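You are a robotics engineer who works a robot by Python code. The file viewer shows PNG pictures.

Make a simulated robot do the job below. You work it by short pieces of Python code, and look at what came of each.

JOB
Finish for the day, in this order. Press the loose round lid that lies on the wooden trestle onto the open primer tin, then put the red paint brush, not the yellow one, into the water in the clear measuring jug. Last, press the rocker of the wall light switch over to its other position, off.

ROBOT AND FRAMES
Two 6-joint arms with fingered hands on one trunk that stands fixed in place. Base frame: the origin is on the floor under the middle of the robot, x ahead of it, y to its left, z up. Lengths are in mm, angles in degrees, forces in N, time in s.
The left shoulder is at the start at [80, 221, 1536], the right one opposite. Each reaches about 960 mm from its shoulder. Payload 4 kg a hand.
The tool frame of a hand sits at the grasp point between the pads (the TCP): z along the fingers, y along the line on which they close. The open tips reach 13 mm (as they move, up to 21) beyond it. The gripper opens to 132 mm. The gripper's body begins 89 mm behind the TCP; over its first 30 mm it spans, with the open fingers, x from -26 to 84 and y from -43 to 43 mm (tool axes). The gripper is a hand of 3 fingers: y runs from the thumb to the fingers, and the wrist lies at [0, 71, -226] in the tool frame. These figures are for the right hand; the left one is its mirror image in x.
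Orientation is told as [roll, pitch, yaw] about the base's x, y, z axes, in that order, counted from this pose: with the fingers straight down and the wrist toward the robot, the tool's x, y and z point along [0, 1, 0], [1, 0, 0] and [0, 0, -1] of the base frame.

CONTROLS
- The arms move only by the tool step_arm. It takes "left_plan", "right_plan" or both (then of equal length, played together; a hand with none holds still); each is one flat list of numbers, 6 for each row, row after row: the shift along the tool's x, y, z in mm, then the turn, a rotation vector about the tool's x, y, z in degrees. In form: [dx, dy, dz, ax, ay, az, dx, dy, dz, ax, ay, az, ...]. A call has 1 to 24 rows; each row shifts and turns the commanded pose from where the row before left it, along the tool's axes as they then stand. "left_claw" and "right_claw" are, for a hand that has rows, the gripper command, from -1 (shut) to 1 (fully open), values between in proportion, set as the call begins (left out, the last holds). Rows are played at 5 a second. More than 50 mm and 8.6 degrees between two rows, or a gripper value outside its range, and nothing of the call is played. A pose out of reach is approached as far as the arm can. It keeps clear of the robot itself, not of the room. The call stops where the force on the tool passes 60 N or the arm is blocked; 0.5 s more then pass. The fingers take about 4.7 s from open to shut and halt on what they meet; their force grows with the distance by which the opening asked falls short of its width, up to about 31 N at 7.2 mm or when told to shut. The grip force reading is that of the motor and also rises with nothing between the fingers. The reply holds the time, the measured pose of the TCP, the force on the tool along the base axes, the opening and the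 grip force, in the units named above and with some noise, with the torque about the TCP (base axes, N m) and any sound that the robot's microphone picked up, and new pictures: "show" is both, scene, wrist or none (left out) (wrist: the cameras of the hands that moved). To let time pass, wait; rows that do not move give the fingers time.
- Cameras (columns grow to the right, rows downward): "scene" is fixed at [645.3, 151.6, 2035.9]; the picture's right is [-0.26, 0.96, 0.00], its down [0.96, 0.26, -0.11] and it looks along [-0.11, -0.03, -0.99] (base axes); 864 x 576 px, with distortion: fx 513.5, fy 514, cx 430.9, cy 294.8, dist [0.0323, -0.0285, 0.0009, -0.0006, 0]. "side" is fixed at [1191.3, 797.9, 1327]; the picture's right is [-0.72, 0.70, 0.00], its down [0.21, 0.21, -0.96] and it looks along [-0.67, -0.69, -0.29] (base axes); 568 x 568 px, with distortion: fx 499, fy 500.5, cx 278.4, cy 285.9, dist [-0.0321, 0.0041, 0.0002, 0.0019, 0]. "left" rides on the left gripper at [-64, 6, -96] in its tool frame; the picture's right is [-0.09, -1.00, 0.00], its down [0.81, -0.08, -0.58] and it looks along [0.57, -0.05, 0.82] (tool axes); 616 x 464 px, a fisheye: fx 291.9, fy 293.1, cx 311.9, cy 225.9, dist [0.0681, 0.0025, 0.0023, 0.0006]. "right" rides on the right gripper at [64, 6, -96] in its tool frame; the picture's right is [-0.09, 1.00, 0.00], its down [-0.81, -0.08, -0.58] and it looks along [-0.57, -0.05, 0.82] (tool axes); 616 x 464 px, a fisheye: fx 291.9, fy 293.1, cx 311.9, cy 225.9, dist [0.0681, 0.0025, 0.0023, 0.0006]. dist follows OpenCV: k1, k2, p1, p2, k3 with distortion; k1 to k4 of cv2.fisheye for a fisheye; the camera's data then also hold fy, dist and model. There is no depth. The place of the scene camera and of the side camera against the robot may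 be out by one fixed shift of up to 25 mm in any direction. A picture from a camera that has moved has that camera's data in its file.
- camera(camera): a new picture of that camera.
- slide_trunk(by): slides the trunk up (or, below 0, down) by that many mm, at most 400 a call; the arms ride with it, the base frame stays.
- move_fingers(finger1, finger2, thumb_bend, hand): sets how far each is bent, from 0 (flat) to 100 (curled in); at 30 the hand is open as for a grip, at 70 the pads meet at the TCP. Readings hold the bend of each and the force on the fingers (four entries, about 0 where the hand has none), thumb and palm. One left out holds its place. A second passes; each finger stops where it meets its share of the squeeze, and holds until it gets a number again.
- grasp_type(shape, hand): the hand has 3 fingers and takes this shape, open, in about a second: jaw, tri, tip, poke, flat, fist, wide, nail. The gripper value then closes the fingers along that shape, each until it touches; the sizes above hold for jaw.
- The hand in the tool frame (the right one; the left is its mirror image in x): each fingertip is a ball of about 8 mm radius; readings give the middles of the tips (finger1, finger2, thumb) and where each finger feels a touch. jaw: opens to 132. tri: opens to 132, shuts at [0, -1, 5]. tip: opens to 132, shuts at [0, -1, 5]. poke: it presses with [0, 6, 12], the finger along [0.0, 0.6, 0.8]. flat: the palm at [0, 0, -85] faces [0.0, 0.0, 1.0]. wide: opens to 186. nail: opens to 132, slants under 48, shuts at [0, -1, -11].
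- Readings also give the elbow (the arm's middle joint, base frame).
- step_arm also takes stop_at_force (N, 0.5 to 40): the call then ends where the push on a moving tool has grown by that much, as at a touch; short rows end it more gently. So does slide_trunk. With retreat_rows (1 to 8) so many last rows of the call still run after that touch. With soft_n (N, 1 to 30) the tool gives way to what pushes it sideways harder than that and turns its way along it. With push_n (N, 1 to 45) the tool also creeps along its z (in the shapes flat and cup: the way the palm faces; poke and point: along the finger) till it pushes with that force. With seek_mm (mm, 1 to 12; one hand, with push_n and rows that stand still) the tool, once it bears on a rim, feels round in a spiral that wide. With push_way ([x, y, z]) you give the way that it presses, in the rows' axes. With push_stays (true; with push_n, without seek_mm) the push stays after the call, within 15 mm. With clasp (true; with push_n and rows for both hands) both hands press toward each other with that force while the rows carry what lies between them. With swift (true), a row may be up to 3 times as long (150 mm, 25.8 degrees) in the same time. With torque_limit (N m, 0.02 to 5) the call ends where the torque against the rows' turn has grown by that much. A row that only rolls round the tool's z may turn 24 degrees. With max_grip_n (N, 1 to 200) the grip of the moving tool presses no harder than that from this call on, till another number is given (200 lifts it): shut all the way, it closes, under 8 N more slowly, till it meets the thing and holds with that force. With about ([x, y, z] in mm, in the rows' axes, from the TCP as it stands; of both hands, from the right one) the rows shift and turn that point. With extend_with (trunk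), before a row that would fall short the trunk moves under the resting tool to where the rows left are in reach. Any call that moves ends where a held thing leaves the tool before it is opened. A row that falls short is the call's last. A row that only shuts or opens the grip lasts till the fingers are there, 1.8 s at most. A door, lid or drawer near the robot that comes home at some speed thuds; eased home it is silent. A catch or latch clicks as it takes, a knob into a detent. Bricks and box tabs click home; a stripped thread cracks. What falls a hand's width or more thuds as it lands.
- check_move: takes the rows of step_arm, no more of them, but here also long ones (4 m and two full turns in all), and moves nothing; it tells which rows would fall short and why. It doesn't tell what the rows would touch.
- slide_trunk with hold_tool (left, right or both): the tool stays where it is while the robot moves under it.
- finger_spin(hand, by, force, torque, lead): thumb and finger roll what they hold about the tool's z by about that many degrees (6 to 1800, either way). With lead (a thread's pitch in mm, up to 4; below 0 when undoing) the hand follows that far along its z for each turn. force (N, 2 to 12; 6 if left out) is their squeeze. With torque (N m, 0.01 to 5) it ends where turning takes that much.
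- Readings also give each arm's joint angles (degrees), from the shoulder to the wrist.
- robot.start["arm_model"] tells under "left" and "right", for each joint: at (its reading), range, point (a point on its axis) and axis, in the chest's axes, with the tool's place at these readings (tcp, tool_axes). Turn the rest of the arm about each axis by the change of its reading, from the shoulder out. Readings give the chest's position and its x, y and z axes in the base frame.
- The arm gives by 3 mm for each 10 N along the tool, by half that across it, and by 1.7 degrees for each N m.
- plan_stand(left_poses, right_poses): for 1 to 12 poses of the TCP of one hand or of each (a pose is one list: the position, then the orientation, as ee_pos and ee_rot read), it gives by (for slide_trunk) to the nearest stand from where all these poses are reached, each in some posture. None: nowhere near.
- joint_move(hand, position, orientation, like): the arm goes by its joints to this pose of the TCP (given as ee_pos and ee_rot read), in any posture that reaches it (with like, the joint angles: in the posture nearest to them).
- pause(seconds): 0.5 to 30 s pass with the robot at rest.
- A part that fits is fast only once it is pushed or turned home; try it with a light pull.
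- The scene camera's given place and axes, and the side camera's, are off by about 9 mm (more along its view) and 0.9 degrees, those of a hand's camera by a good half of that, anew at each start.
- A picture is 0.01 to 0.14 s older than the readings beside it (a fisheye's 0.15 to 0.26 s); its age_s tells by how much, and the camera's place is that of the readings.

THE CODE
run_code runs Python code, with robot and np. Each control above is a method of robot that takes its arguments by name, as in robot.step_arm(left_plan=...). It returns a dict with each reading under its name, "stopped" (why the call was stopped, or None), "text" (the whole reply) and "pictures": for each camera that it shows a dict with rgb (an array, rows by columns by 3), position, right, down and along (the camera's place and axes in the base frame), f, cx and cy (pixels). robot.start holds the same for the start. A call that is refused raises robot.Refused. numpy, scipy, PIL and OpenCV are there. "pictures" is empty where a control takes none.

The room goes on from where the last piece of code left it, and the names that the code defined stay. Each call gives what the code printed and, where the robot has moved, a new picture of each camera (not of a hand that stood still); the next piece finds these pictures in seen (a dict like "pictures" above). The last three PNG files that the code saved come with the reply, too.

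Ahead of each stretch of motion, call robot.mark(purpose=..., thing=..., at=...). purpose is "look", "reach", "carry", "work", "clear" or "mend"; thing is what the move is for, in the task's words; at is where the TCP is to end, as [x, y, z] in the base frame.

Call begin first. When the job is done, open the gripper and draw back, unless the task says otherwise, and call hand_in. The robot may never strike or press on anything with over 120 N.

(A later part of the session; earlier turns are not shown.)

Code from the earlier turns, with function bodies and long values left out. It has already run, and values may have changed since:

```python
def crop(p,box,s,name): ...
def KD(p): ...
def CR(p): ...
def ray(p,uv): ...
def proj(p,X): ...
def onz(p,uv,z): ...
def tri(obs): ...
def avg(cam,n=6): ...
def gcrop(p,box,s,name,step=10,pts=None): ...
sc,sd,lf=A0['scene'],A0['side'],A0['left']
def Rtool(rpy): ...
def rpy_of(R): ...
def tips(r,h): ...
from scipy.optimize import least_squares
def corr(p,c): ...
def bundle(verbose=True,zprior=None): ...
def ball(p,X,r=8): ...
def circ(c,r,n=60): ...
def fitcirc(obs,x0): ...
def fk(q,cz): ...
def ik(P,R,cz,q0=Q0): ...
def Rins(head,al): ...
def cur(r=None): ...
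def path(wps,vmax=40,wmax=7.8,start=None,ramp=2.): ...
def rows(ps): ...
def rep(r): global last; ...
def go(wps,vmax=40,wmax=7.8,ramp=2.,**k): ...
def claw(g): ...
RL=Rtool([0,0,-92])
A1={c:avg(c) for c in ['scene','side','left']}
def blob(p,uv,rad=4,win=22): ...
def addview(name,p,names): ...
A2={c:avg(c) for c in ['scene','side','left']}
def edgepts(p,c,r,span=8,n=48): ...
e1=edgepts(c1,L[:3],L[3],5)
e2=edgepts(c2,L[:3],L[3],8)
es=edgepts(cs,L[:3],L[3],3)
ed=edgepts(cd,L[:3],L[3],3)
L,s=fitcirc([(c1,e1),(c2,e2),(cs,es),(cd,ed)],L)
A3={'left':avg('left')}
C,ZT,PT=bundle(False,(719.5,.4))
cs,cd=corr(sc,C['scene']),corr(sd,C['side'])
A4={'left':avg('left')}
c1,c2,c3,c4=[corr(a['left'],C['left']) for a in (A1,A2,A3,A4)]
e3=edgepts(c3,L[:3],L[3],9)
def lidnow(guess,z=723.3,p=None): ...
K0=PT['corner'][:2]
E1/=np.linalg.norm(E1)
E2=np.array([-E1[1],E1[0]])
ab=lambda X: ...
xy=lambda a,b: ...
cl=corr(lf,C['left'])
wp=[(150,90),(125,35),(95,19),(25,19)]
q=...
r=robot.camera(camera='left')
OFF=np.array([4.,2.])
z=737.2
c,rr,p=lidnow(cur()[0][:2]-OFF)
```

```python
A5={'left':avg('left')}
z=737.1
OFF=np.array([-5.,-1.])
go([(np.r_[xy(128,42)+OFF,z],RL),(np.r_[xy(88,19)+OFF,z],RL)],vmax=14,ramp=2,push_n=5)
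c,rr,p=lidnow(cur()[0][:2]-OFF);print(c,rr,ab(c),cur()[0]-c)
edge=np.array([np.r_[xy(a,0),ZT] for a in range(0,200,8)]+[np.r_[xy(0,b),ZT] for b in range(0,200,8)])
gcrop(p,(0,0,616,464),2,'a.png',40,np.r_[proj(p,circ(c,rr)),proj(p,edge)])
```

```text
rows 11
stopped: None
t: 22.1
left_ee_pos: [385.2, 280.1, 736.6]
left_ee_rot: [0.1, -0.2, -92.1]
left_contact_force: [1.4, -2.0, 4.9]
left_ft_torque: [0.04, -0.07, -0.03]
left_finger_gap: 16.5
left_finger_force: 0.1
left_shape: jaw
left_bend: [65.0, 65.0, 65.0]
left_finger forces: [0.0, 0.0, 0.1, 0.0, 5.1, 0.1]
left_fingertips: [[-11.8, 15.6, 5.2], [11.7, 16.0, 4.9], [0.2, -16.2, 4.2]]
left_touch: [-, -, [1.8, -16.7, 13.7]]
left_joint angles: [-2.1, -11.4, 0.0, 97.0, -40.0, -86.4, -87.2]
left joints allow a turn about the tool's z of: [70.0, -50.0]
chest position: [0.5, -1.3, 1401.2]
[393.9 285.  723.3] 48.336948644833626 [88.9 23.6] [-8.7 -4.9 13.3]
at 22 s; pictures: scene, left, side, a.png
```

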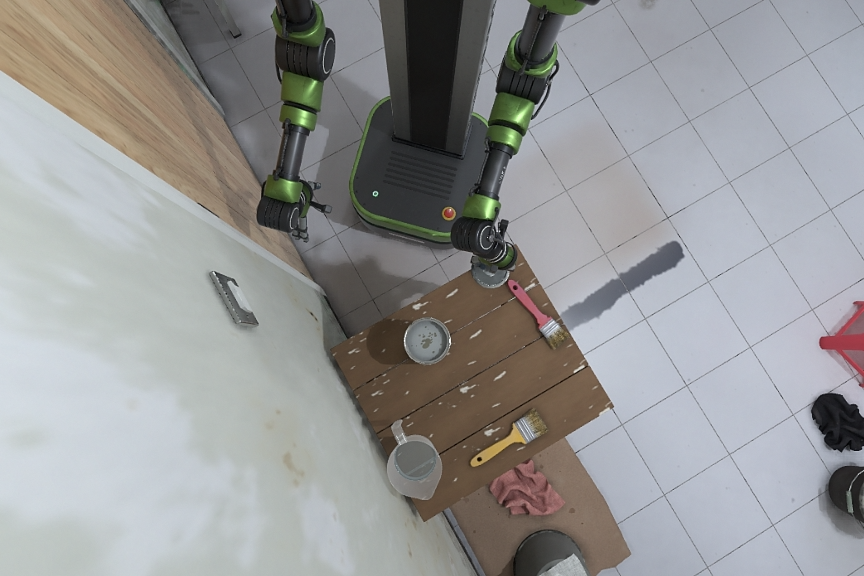

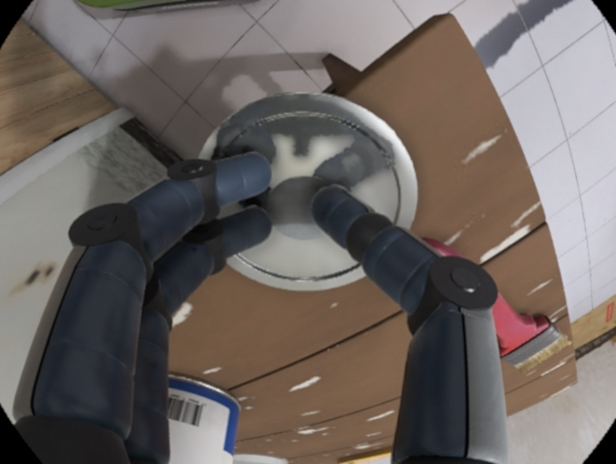

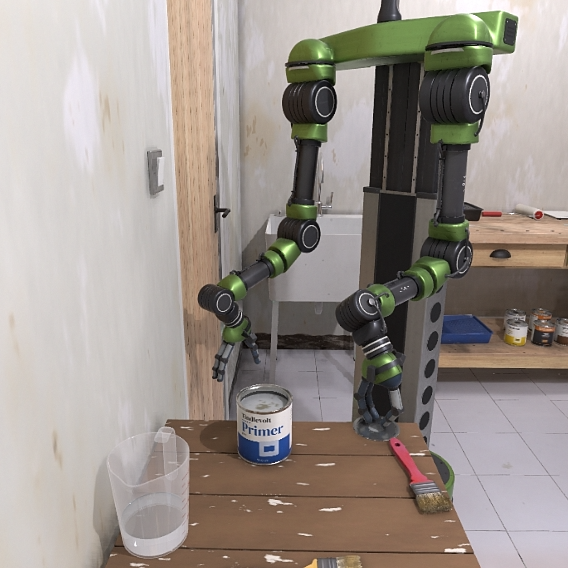

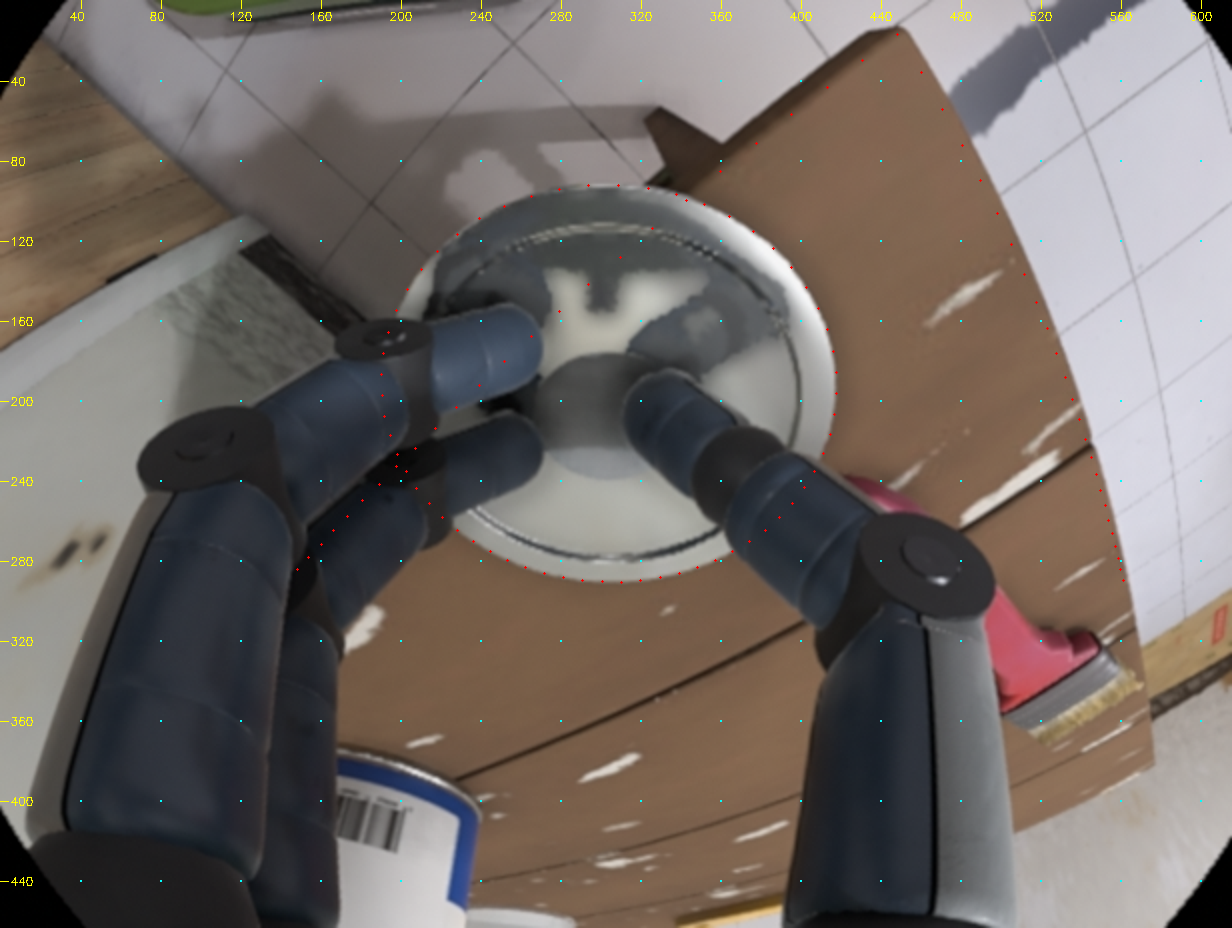

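```python
z=736.6
OFF=np.array([-10.,-3.])
go([(np.r_[xy(72,18.5)+OFF,z],RL),(np.r_[xy(24,19)+OFF,z],RL)],vmax=12,ramp=2,push_n=5)
c,rr,p=lidnow(cur()[0][:2]-OFF);print(c,rr,ab(c),cur()[0]-c)
gcrop(p,(0,0,616,464),2,'a.png',40,np.r_[proj(p,circ(c,rr)),proj(p,edge)])
s_=corr(avg('scene'),C['scene']);gcrop(s_,(470,215,570,315),9,'b.png',10,np.r_[proj(s_,circ(c,rr)),proj(s_,edge)])
```

```text
rows 8
stopped: None
t: 24.3
left_ee_pos: [332.9, 323.7, 736.8]
left_ee_rot: [0.0, 0.4, -91.8]
left_contact_force: [0.9, -0.8, 4.2]
left_ft_torque: [0.09, -0.01, 0.0]
left_finger_gap: 16.2
left_finger_force: 0.1
left_shape: jaw
left_bend: [65.0, 65.0, 65.0]
left_finger forces: [0.0, 0.0, 0.0, 0.1, 4.4, 0.0]
left_fingertips: [[-11.8, 15.6, 5.2], [11.7, 16.0, 4.9], [-0.6, -18.2, 4.2]]
left_touch: [-, -, [2.2, -18.8, 15.3]]
left_joint angles: [7.3, -18.7, 0.0, 102.9, -40.5, -79.7, -93.1]
left joints allow a turn about the tool's z of: [40.0, -60.0]
chest position: [0.4, -1.1, 1401.1]
[277.7 202.7 723.3] 186.3751236513819 [  64.8 -116.7] [ 55.2 121.   13.5]
at 24 s; pictures: scene, left, side, a.png, b.png
```

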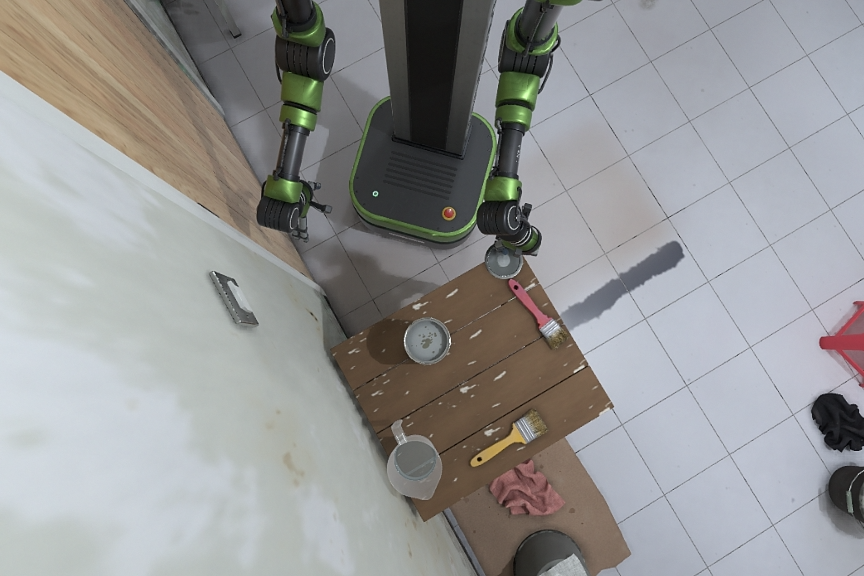

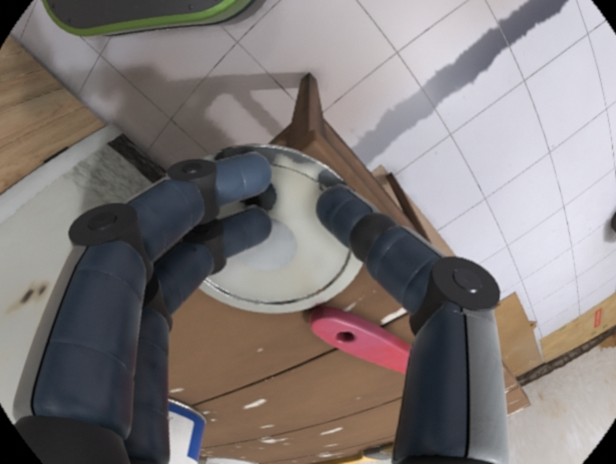

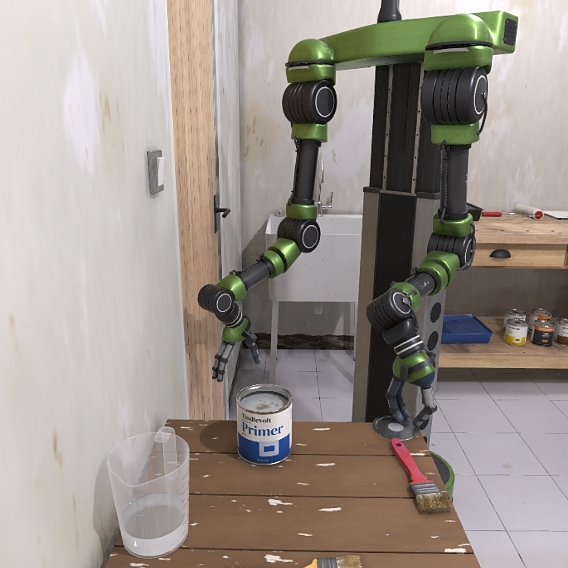

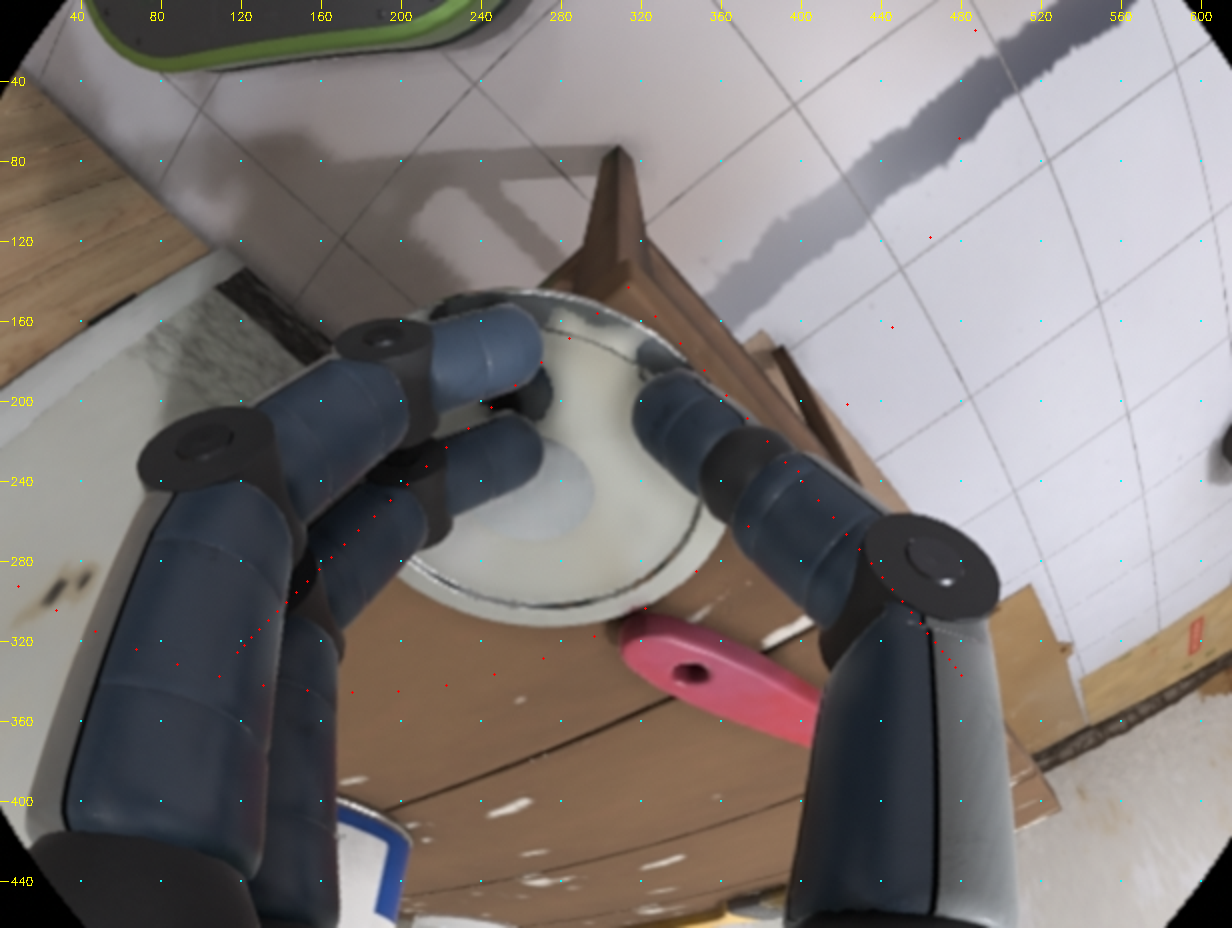

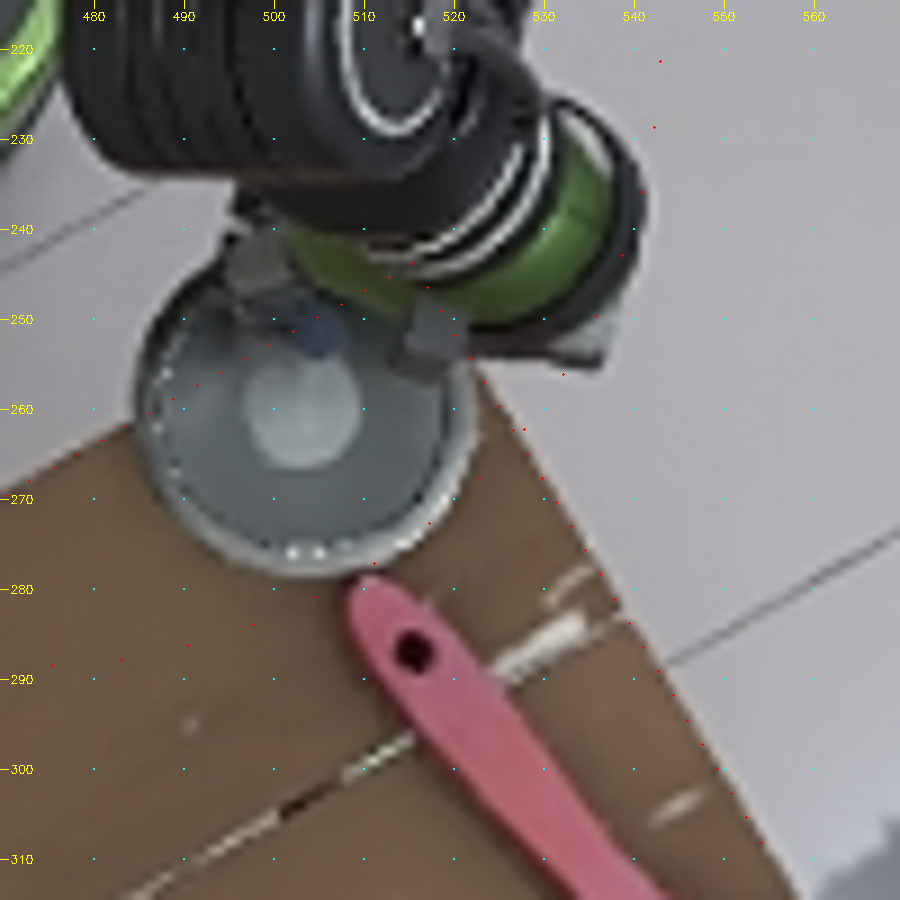

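```python
def lidman(p,uvs,z=723.3,r=48.8):
    X=onz(p,np.array(uvs,float),z)[:,:2]
    s=least_squares(lambda x:np.linalg.norm(X-x,axis=1)-r,X.mean(0)); return np.r_[s.x,z],s.fun
c,e=lidman(p,[(255,143.5),(300,151.5),(335,170),(360,270),(330,298),(270,312),(230,305),(200,288)])
print(c,e,ab(c),ab(onz(s_,(503.3,259.8),723)), 'corner',ab(onz(p,(313,139),ZT)))
assert np.linalg.norm(ab(c)-[49,20])<6
p0,_=cur(); th=np.array([.6,17.5]); a0,b0=ab(c)
st=xy(a0+1,b0+4)-th
robot.mark(purpose='mend',thing='loose round lid',at=[float(v) for v in np.r_[xy(25,22)-th,737]])
go([(p0+[0,0,4.5],RL),(np.r_[st+[-3,2],741],RL),(np.r_[st,736.5],RL)],vmax=10,ramp=2)
go([(np.r_[xy(24.5,22)-th,736.6],RL)],vmax=5,ramp=2,push_n=5)
p=corr(avg('left',3),C['left'])
gcrop(p,(150,40,470,320),4,'a.png',20,proj(p,edge))
s_=corr(avg('scene'),C['scene']);gcrop(s_,(470,215,570,315),9,'b.png',10,proj(s_,edge))
```

```text
[363.  310.9 723.3] [ 0.3  0.1  0.3  0.2 -0.1  0.   0.7 -0. ] [48.7 20.1] [49.5 20.9] corner [-1.  -1.5]
rows 8
stopped: None
t: 26.3
left_ee_pos: [364.7, 298.6, 736.0]
left_ee_rot: [-0.5, -0.1, -92.2]
left_contact_force: [-1.0, 1.0, 4.9]
left_ft_torque: [0.08, 0.01, 0.02]
left_finger_gap: 17.1
left_finger_force: 0.1
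left_shape: jaw
left_bend: [65.0, 65.0, 65.0]
left_finger forces: [0.0, 0.1, 0.0, 0.0, 4.3, 0.1]
left_fingertips: [[-11.8, 15.6, 5.2], [11.7, 16.0, 4.9], [0.1, -17.1, 4.6]]
left_touch: [-, -, [3.7, -18.0, 13.9]]
left_joint angles: [1.2, -14.1, 0.0, 99.3, -40.1, -84.5, -89.8]
left joints allow a turn about the tool's z of: [60.0, -50.0]
chest position: [0.2, -0.9, 1401.3]
rows 7
stopped: None
t: 28.1
left_ee_pos: [349.8, 310.4, 735.3]
left_ee_rot: [0.3, 0.1, -91.9]
left_contact_force: [1.0, -1.4, 6.6]
left_ft_torque: [0.06, -0.05, -0.02]
left_finger_gap: 15.6
left_finger_force: 0.2
left_shape: jaw
left_bend: [65.0, 65.0, 65.0]
left_finger forces: [0.4, 0.3, 0.1, 0.1, 5.6, 0.0]
left_fingertips: [[-11.8, 15.6, 5.2], [11.7, 16.0, 4.9], [0.0, -15.6, 4.2]]
left_touch: [[-8.8, 15.7, 13.7], [13.8, 14.3, 14.1], [0.2, -16.7, 14.0]]
left_joint angles: [3.8, -16.7, 0.0, 101.3, -40.3, -81.9, -90.6]
left joints allow a turn about the tool's z of: [60.0, -60.0]
chest position: [0.3, -1.4, 1401.2]
at 28 s; pictures: scene, left, side, a.png, b.png
```

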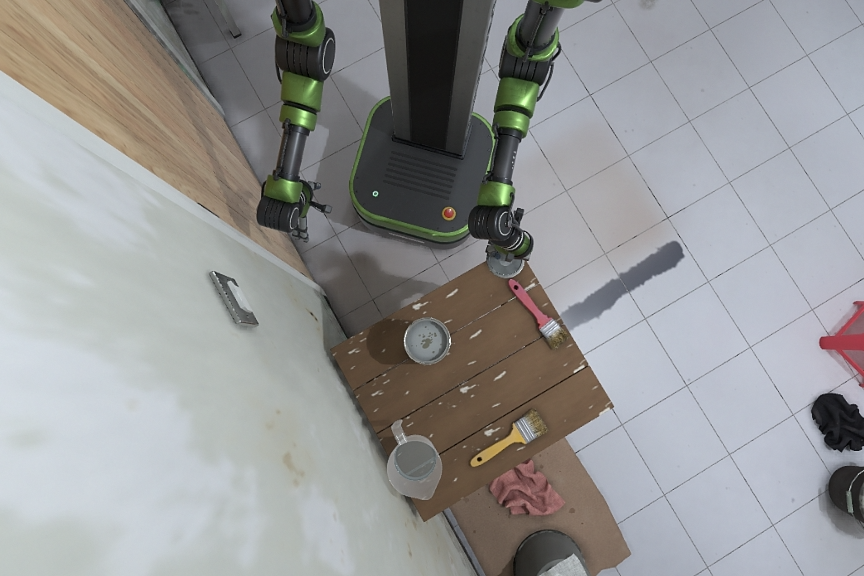

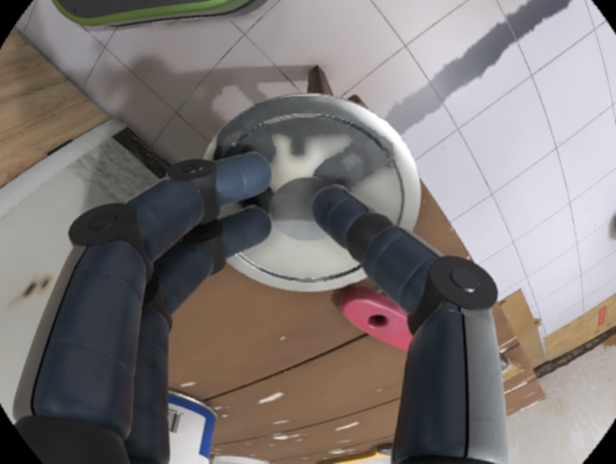

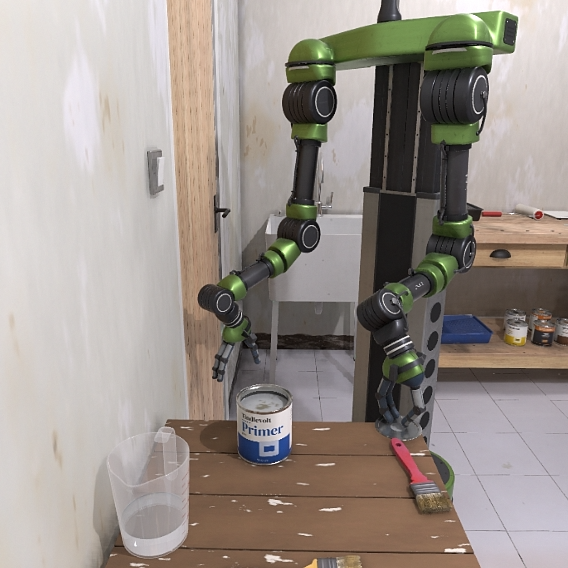

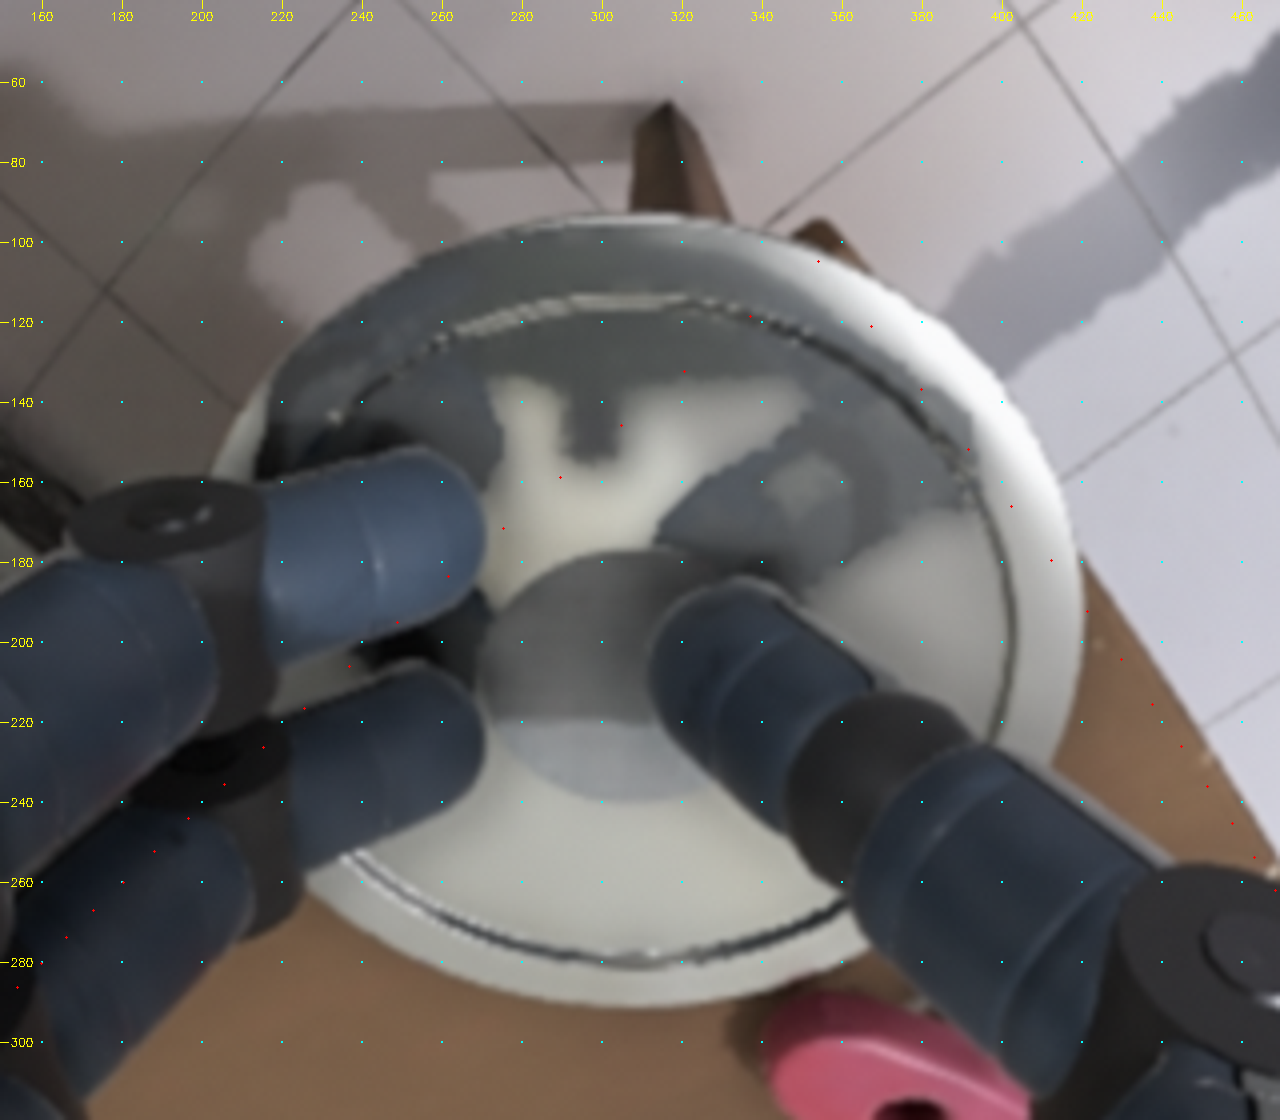

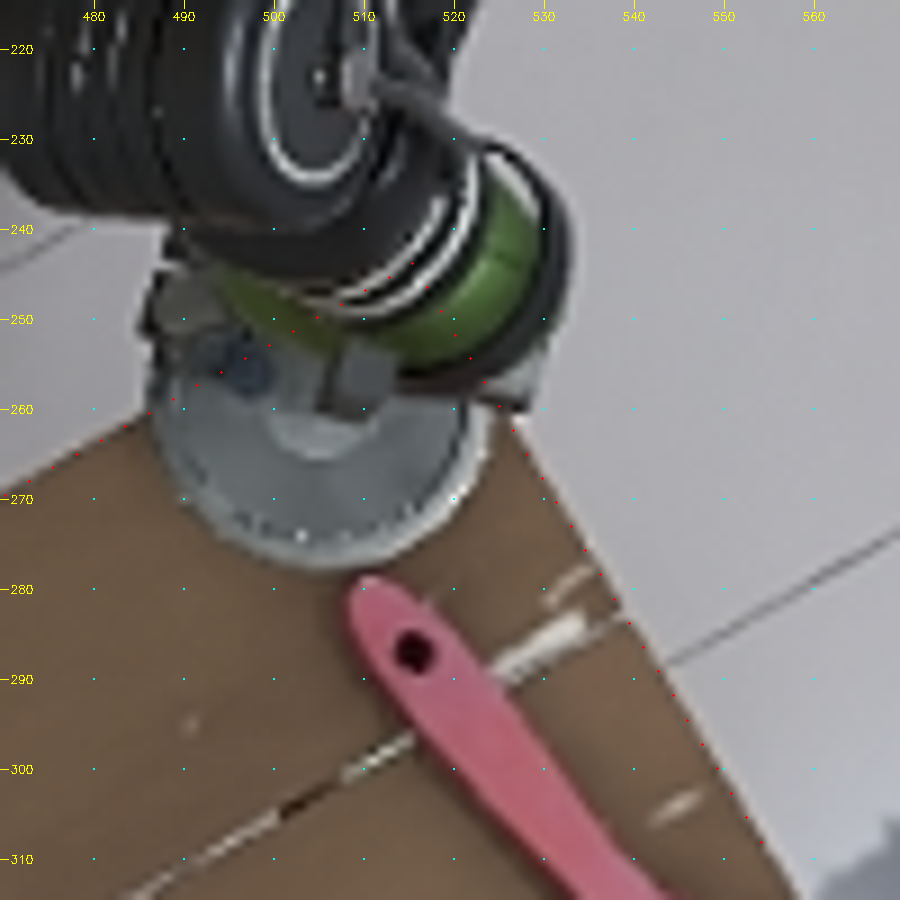

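```python
c,e=lidman(p,[(310,92.5),(250,105),(212,140),(390,124),(420.5,190),(413,228),(310,291),(240,274)])
print(c,e,ab(c),ab(onz(s_,(505,258.8),723)))
a0,b0=ab(c)
RP=Rtool([0,0,-50])
print(ik(np.r_[c[:2],742],RP,1401,q))
robot.mark(purpose='mend',thing='loose round lid',at=[float(v) for v in np.r_[xy(21,19.5),733]])
p0,_=cur()
ps=path([(p0+[0,0,7],RL)],vmax=7,ramp=1)
rep(robot.step_arm(left_plan=rows(ps)))
go([(np.r_[xy(a0,b0),742],RP)],wmax=3.2,ramp=2,left_claw=claw(108))
```

```text
[359.2 316.  723.3] [ 0.   0.1 -1.1  0.2 -0.2 -0.4 -0.8  0.3] [42.4 21. ] [44.4 20.8]
(array([   7.1,   -7.7,   94.4,  -34.5, -107.8,  -61.7]), np.float64(3.2698011867165864e-12))
stopped: None
t: 29.3
left_ee_pos: [348.1, 309.5, 741.4]
left_ee_rot: [0.0, 0.0, -91.9]
left_contact_force: [0.8, 0.3, -0.3]
left_ft_torque: [0.01, 0.03, 0.0]
left_finger_gap: 17.5
left_finger_force: 0.0
left_shape: jaw
left_bend: [65.0, 65.0, 64.0]
left_finger forces: [0.0, 0.0, 0.1, 0.1, 0.0, 0.0]
left_fingertips: [[-11.8, 15.6, 5.2], [11.7, 16.0, 4.9], [-0.4, -17.9, 3.7]]
left_joint angles: [4.1, -17.1, 0.0, 102.7, -40.1, -82.7, -91.5]
left joints allow a turn about the tool's z of: [60.0, -50.0]
chest position: [1.5, -0.3, 1401.0]
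rows 16
stopped: None
t: 32.9
left_ee_pos: [357.8, 317.1, 741.0]
left_ee_rot: [-0.1, 0.0, -50.3]
left_contact_force: [0.2, 0.4, 0.5]
left_ft_torque: [0.0, -0.01, 0.0]
left_finger_gap: 109.1
left_finger_force: 0.0
left_shape: jaw
left_bend: [37.0, 38.0, 37.0]
left_finger forces: [0.1, 0.1, 0.1, 0.1, 0.0, 0.0]
left_fingertips: [[-12.1, 62.2, 4.7], [11.7, 60.9, 5.3], [-0.3, -62.4, 4.4]]
left_joint angles: [7.3, -8.1, 0.0, 94.7, -34.6, -107.3, -62.1]
left joints allow a turn about the tool's z of: [100.0, -10.0]
chest position: [1.8, -0.2, 1401.0]
at 33 s; pictures: scene, left, side
```

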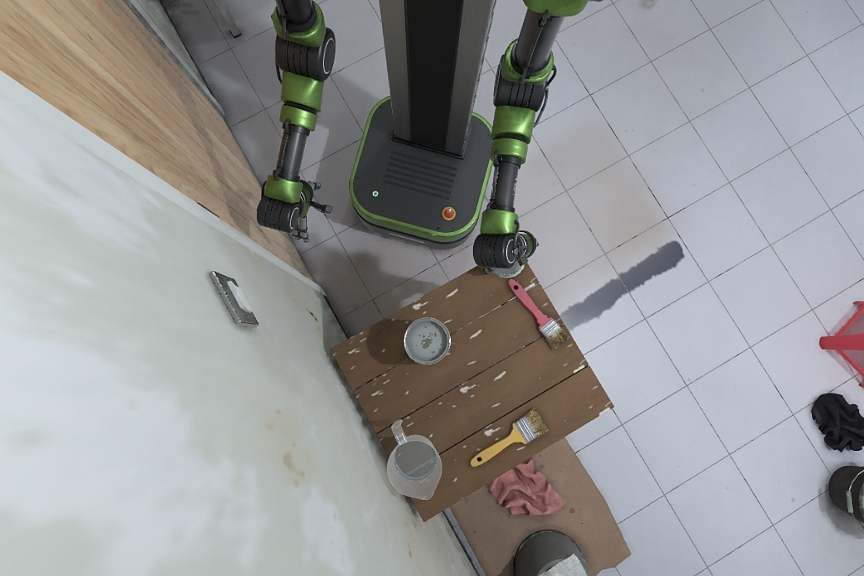

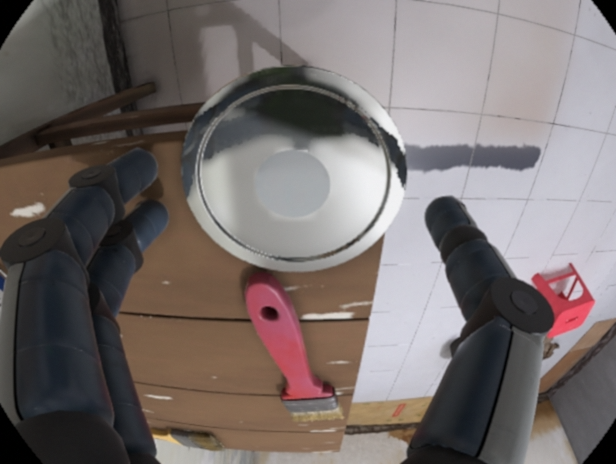

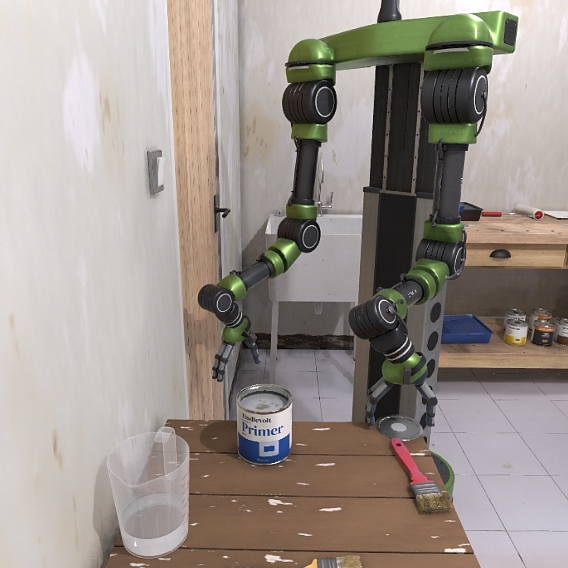

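```python
A6={'left':avg('left')}
p=corr(A6['left'],C['left'])
c,e=lidman(p,[(293,65.5),(181,170),(407.5,175),(297,272)]);print(ab(c),e)
go([(np.r_[xy(42,21),732.2],RP)],vmax=4,ramp=1)
go([(np.r_[xy(17.5,21),732.0],RP)],vmax=4,ramp=2,push_n=2)
p=corr(avg('left',3),C['left'])
gcrop(p,(110,40,470,320),4,'a.png',20,proj(p,edge))
```

```text
[41.1 21.8] [ 0.  -0.1 -0.1  0. ]
rows 4
stopped: None
t: 34.0
left_ee_pos: [359.6, 315.8, 732.3]
left_ee_rot: [0.0, 0.0, -49.8]
left_contact_force: [-0.1, -0.9, -0.2]
left_ft_torque: [-0.01, -0.02, -0.02]
left_finger_gap: 109.1
left_finger_force: 0.0
left_shape: jaw
left_bend: [37.0, 38.0, 37.0]
left_finger forces: [0.1, 0.0, 0.0, 0.0, 0.0, 0.0]
left_fingertips: [[-12.1, 62.2, 4.7], [11.7, 60.9, 5.3], [-0.3, -62.4, 4.4]]
left_joint angles: [7.3, -7.5, 0.0, 92.8, -34.2, -106.5, -60.9]
left joints allow a turn about the tool's z of: [100.0, -20.0]
chest position: [1.8, -0.3, 1401.0]
rows 9
stopped: None
t: 36.5
left_ee_pos: [341.8, 333.0, 731.5]
left_ee_rot: [-0.1, -0.3, -49.9]
left_contact_force: [0.5, -1.0, 1.6]
left_ft_torque: [-0.11, -0.12, -0.04]
left_finger_gap: 108.9
left_finger_force: 0.0
left_shape: jaw
left_bend: [37.0, 37.0, 37.0]
left_finger forces: [0.0, 2.1, 0.1, 0.0, 0.0, 0.0]
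left_fingertips: [[-12.1, 62.2, 4.7], [11.9, 62.7, 4.8], [-0.3, -62.4, 4.4]]
left_touch: [-, [14.4, 66.6, 12.3], -]
left_joint angles: [11.1, -9.8, 0.0, 94.8, -35.1, -104.0, -63.8]
left joints allow a turn about the tool's z of: [80.0, -20.0]
chest position: [1.6, -0.5, 1401.1]
at 37 s; pictures: scene, left, side, a.png
```

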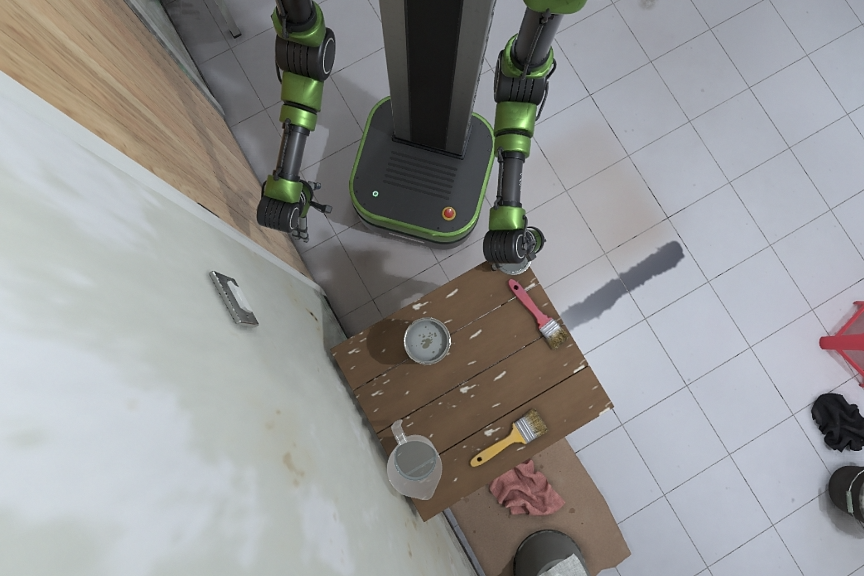

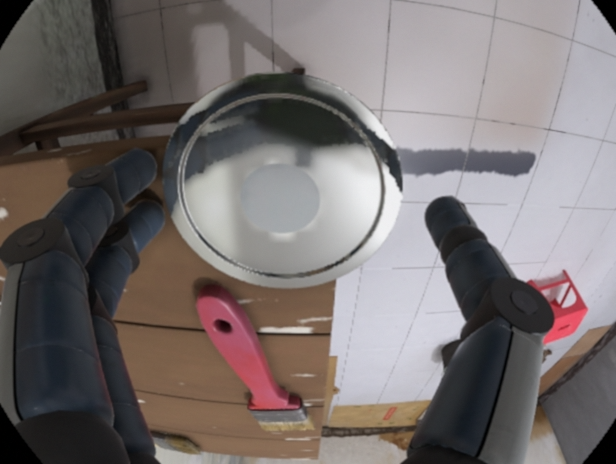

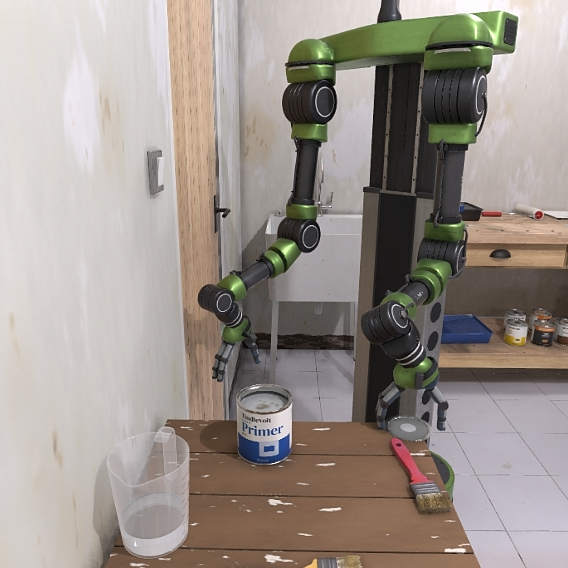

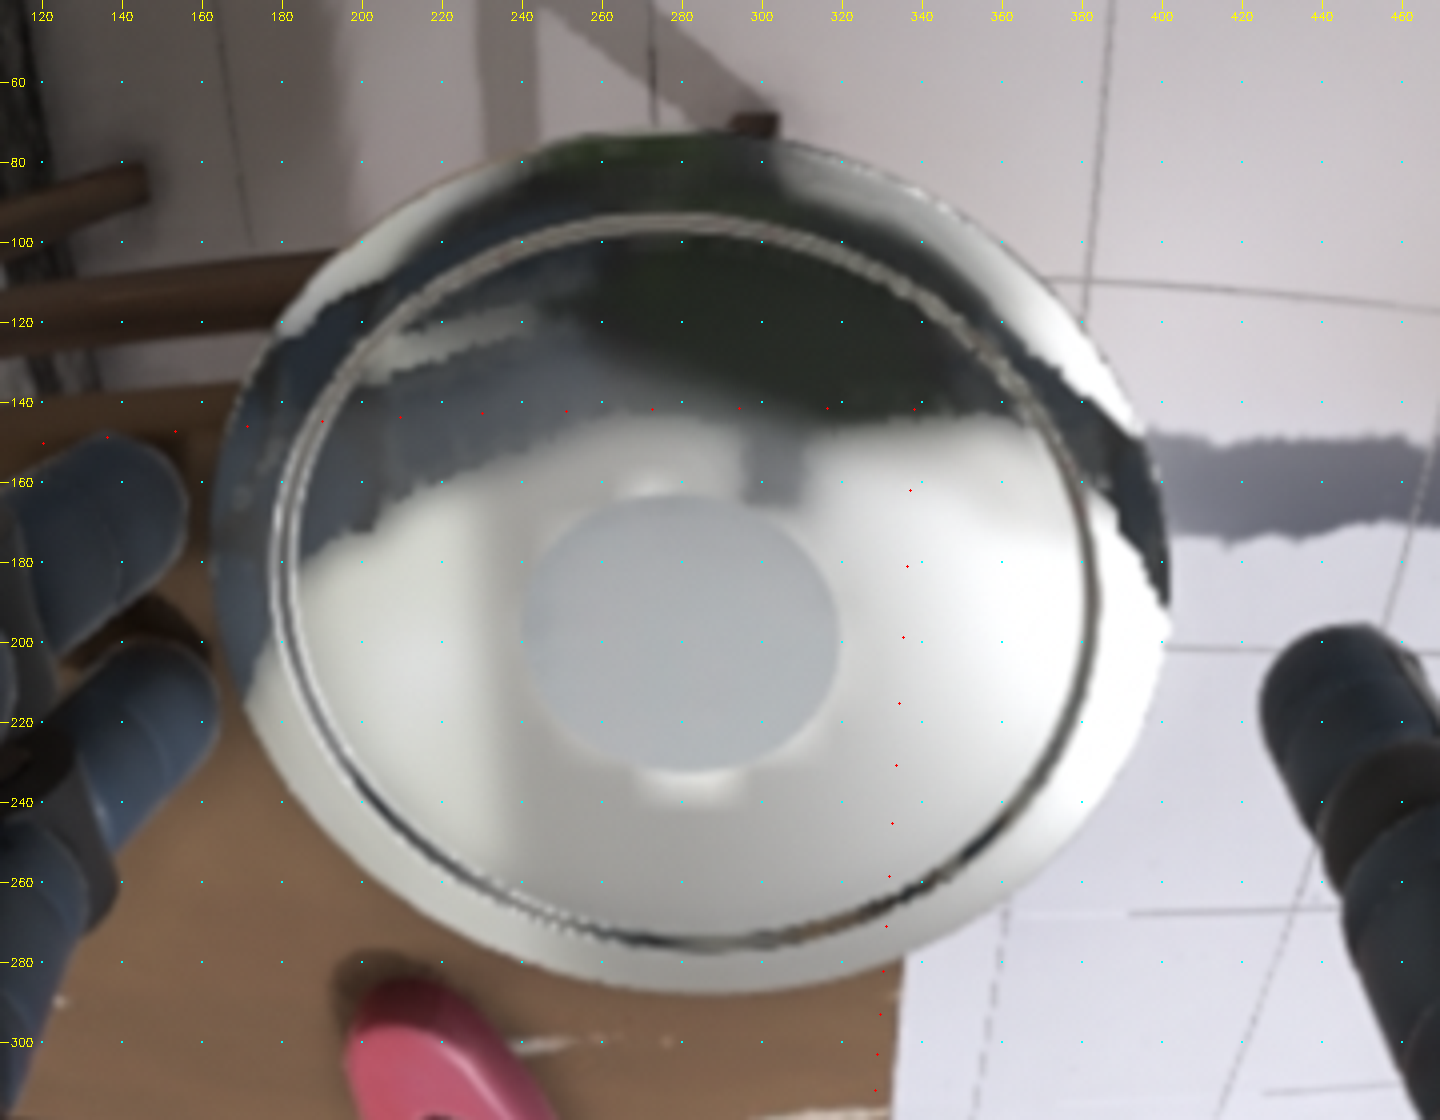

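```python
c,e=lidman(p,[(275,72),(162,175),(402.5,187),(287,288),(200,252),(360,263)]);print(c,ab(c),e)
RL=Rtool([0,0,-94])
robot.mark(purpose='reach',thing='loose round lid',at=[float(c[0]),float(c[1]),727])
go([(np.r_[c[:2],734.5],Rtool([0,0,-53])),(np.r_[c[:2],734.5],RL)],vmax=5,wmax=6,ramp=2)
go([(np.r_[c[:2],726.8],RL)],vmax=4,ramp=1,stop_at_force=3)
p=corr(avg('left',3),C['left'])
gcrop(p,(110,40,470,320),3,'a.png',20,np.r_[proj(p,circ(c,48.8)),proj(p,edge)])
```

```text
[345.9 331.6 723.3] [22.  22.6] [-0.9 -0.3 -0.7  0.5 -1.5 -1.1]
rows 10
stopped: None
t: 39.0
left_ee_pos: [344.2, 332.7, 734.7]
left_ee_rot: [-0.4, 0.0, -94.0]
left_contact_force: [0.4, 0.2, 0.6]
left_ft_torque: [-0.01, 0.01, 0.0]
left_finger_gap: 108.7
left_finger_force: 0.0
left_shape: jaw
left_bend: [37.0, 37.0, 37.0]
left_finger forces: [0.0, 0.1, 0.0, 0.1, 0.1, 0.0]
left_fingertips: [[-12.1, 62.2, 4.7], [12.1, 61.8, 4.8], [-0.3, -62.4, 4.4]]
left_joint angles: [8.9, -17.1, 0.0, 101.3, -40.0, -77.5, -96.4]
left joints allow a turn about the tool's z of: [40.0, -60.0]
chest position: [1.5, -0.3, 1401.0]
rows 4
stopped: None
t: 40.2
left_ee_pos: [346.0, 330.1, 726.4]
left_ee_rot: [0.0, 0.3, -94.0]
left_contact_force: [0.5, 0.3, 0.2]
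left_ft_torque: [0.02, -0.03, 0.01]
left_finger_gap: 108.7
left_finger_force: 0.1
left_shape: jaw
left_bend: [37.0, 37.0, 37.0]
left_finger forces: [0.1, 0.0, 0.0, 0.0, 0.1, 0.0]
left_fingertips: [[-12.1, 62.2, 4.7], [12.1, 61.8, 4.8], [-0.3, -62.4, 4.4]]
left_joint angles: [8.4, -16.8, 0.0, 99.7, -40.4, -76.4, -94.8]
left joints allow a turn about the tool's z of: [40.0, -70.0]
chest position: [1.5, -0.3, 1401.0]
at 40 s; pictures: scene, left, side, a.png
```

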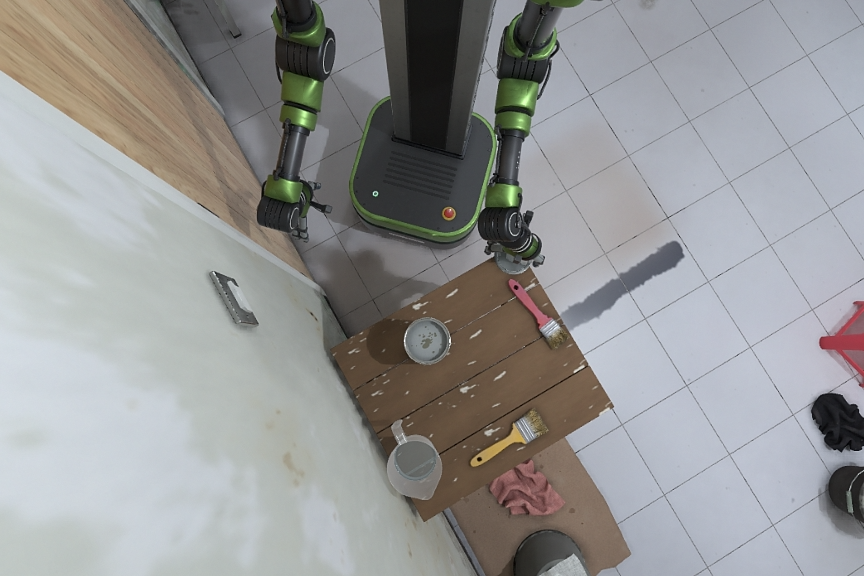

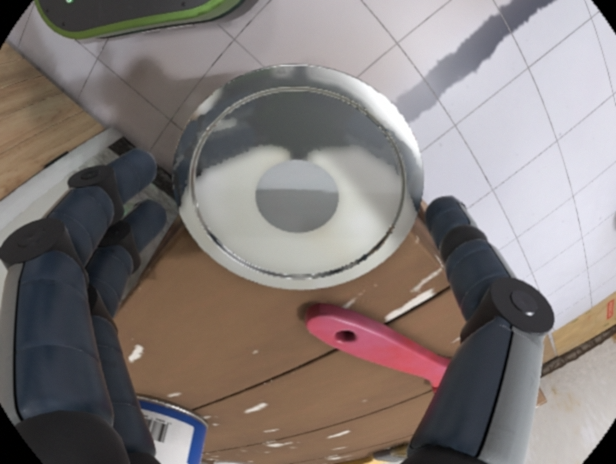

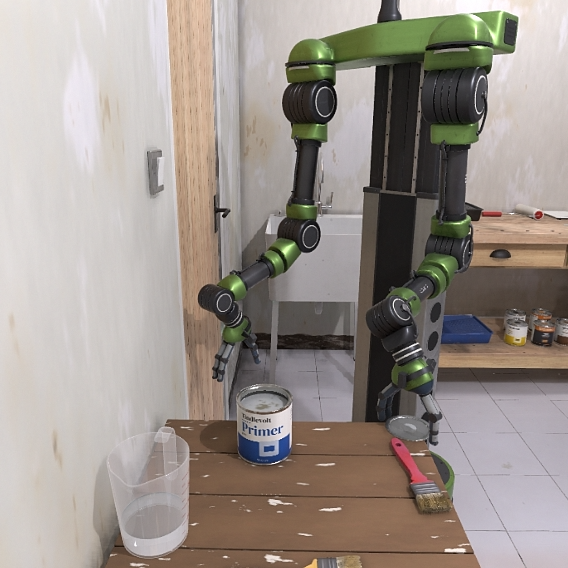

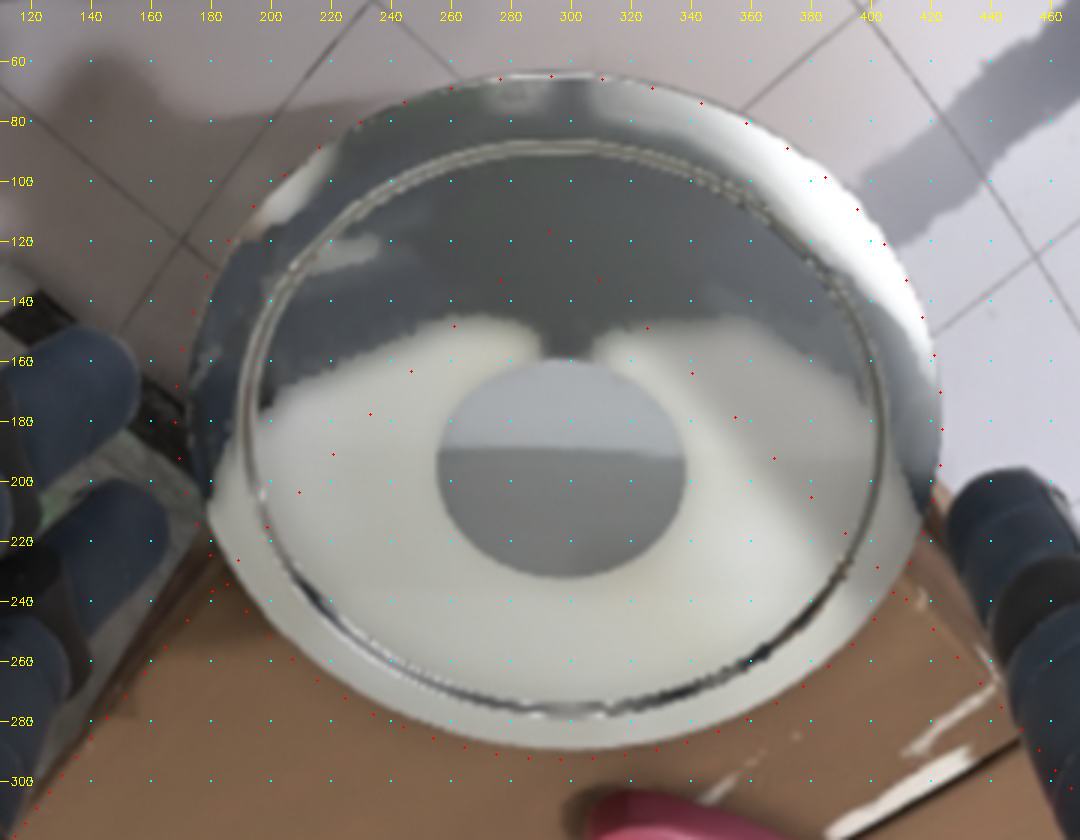

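```python
r=rep(robot.step_arm(left_plan=[0,-1,-.3,0,0,0]+[0]*6*5,left_claw=claw(88),max_grip_n=8))
if r['left_finger_gap']>93.5 and r['left_finger_force']>4:
    robot.mark(purpose='carry',thing='loose round lid',at=[619,177,850])
    rep(robot.step_arm(left_plan=[0,0,-2,0,0,0, 1,0,-3,0,0,0, 1,0,-3,0,0,0]))
```

```text
stopped: None
t: 41.5
left_ee_pos: [347.4, 333.1, 725.1]
left_ee_rot: [0.1, 0.3, -93.9]
left_contact_force: [-0.3, -0.1, 0.0]
left_mean force: [-0.11, 0.26, -0.05]
left_ft_torque: [0.02, 0.01, 0.0]
left_finger_gap: 96.6
left_finger_force: 7.9
left_shape: jaw
left_bend: [40.0, 40.0, 41.0]
left_finger forces: [4.7, 3.6, 0.0, 0.0, 7.9, 0.0]
left_fingertips: [[-12.0, 57.4, 4.6], [12.6, 58.3, 4.9], [0.9, -57.3, 4.4]]
left_touch: [[-11.3, 51.5, 4.3], [9.8, 51.4, 4.6], [-1.2, -49.8, 3.3]]
left_joint angles: [8.6, -16.7, 0.0, 99.6, -40.4, -76.2, -94.9]
left joints allow a turn about the tool's z of: [40.0, -70.0]
chest position: [1.5, -0.3, 1401.0]
stopped: None
t: 42.5
left_ee_pos: [348.8, 331.7, 732.1]
left_ee_rot: [0.0, 0.3, -94.0]
left_contact_force: [0.5, -0.2, -0.1]
left_ft_torque: [0.01, 0.04, -0.01]
left_finger_gap: 96.6
left_finger_force: 8.4
left_shape: jaw
left_bend: [40.0, 40.0, 41.0]
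left_finger forces: [4.6, 3.5, 0.1, 0.1, 8.1, 0.0]
left_fingertips: [[-12.0, 57.4, 4.6], [12.6, 58.3, 4.9], [0.9, -57.3, 4.4]]
left_touch: [[-11.8, 52.2, 4.7], [10.5, 52.1, 4.9], [-1.0, -49.5, 3.5]]
left_joint angles: [8.6, -16.7, 0.0, 100.8, -40.2, -77.2, -95.8]
left joints allow a turn about the tool's z of: [40.0, -60.0]
chest position: [1.5, -0.3, 1401.0]
at 43 s; pictures: scene, left, side
```

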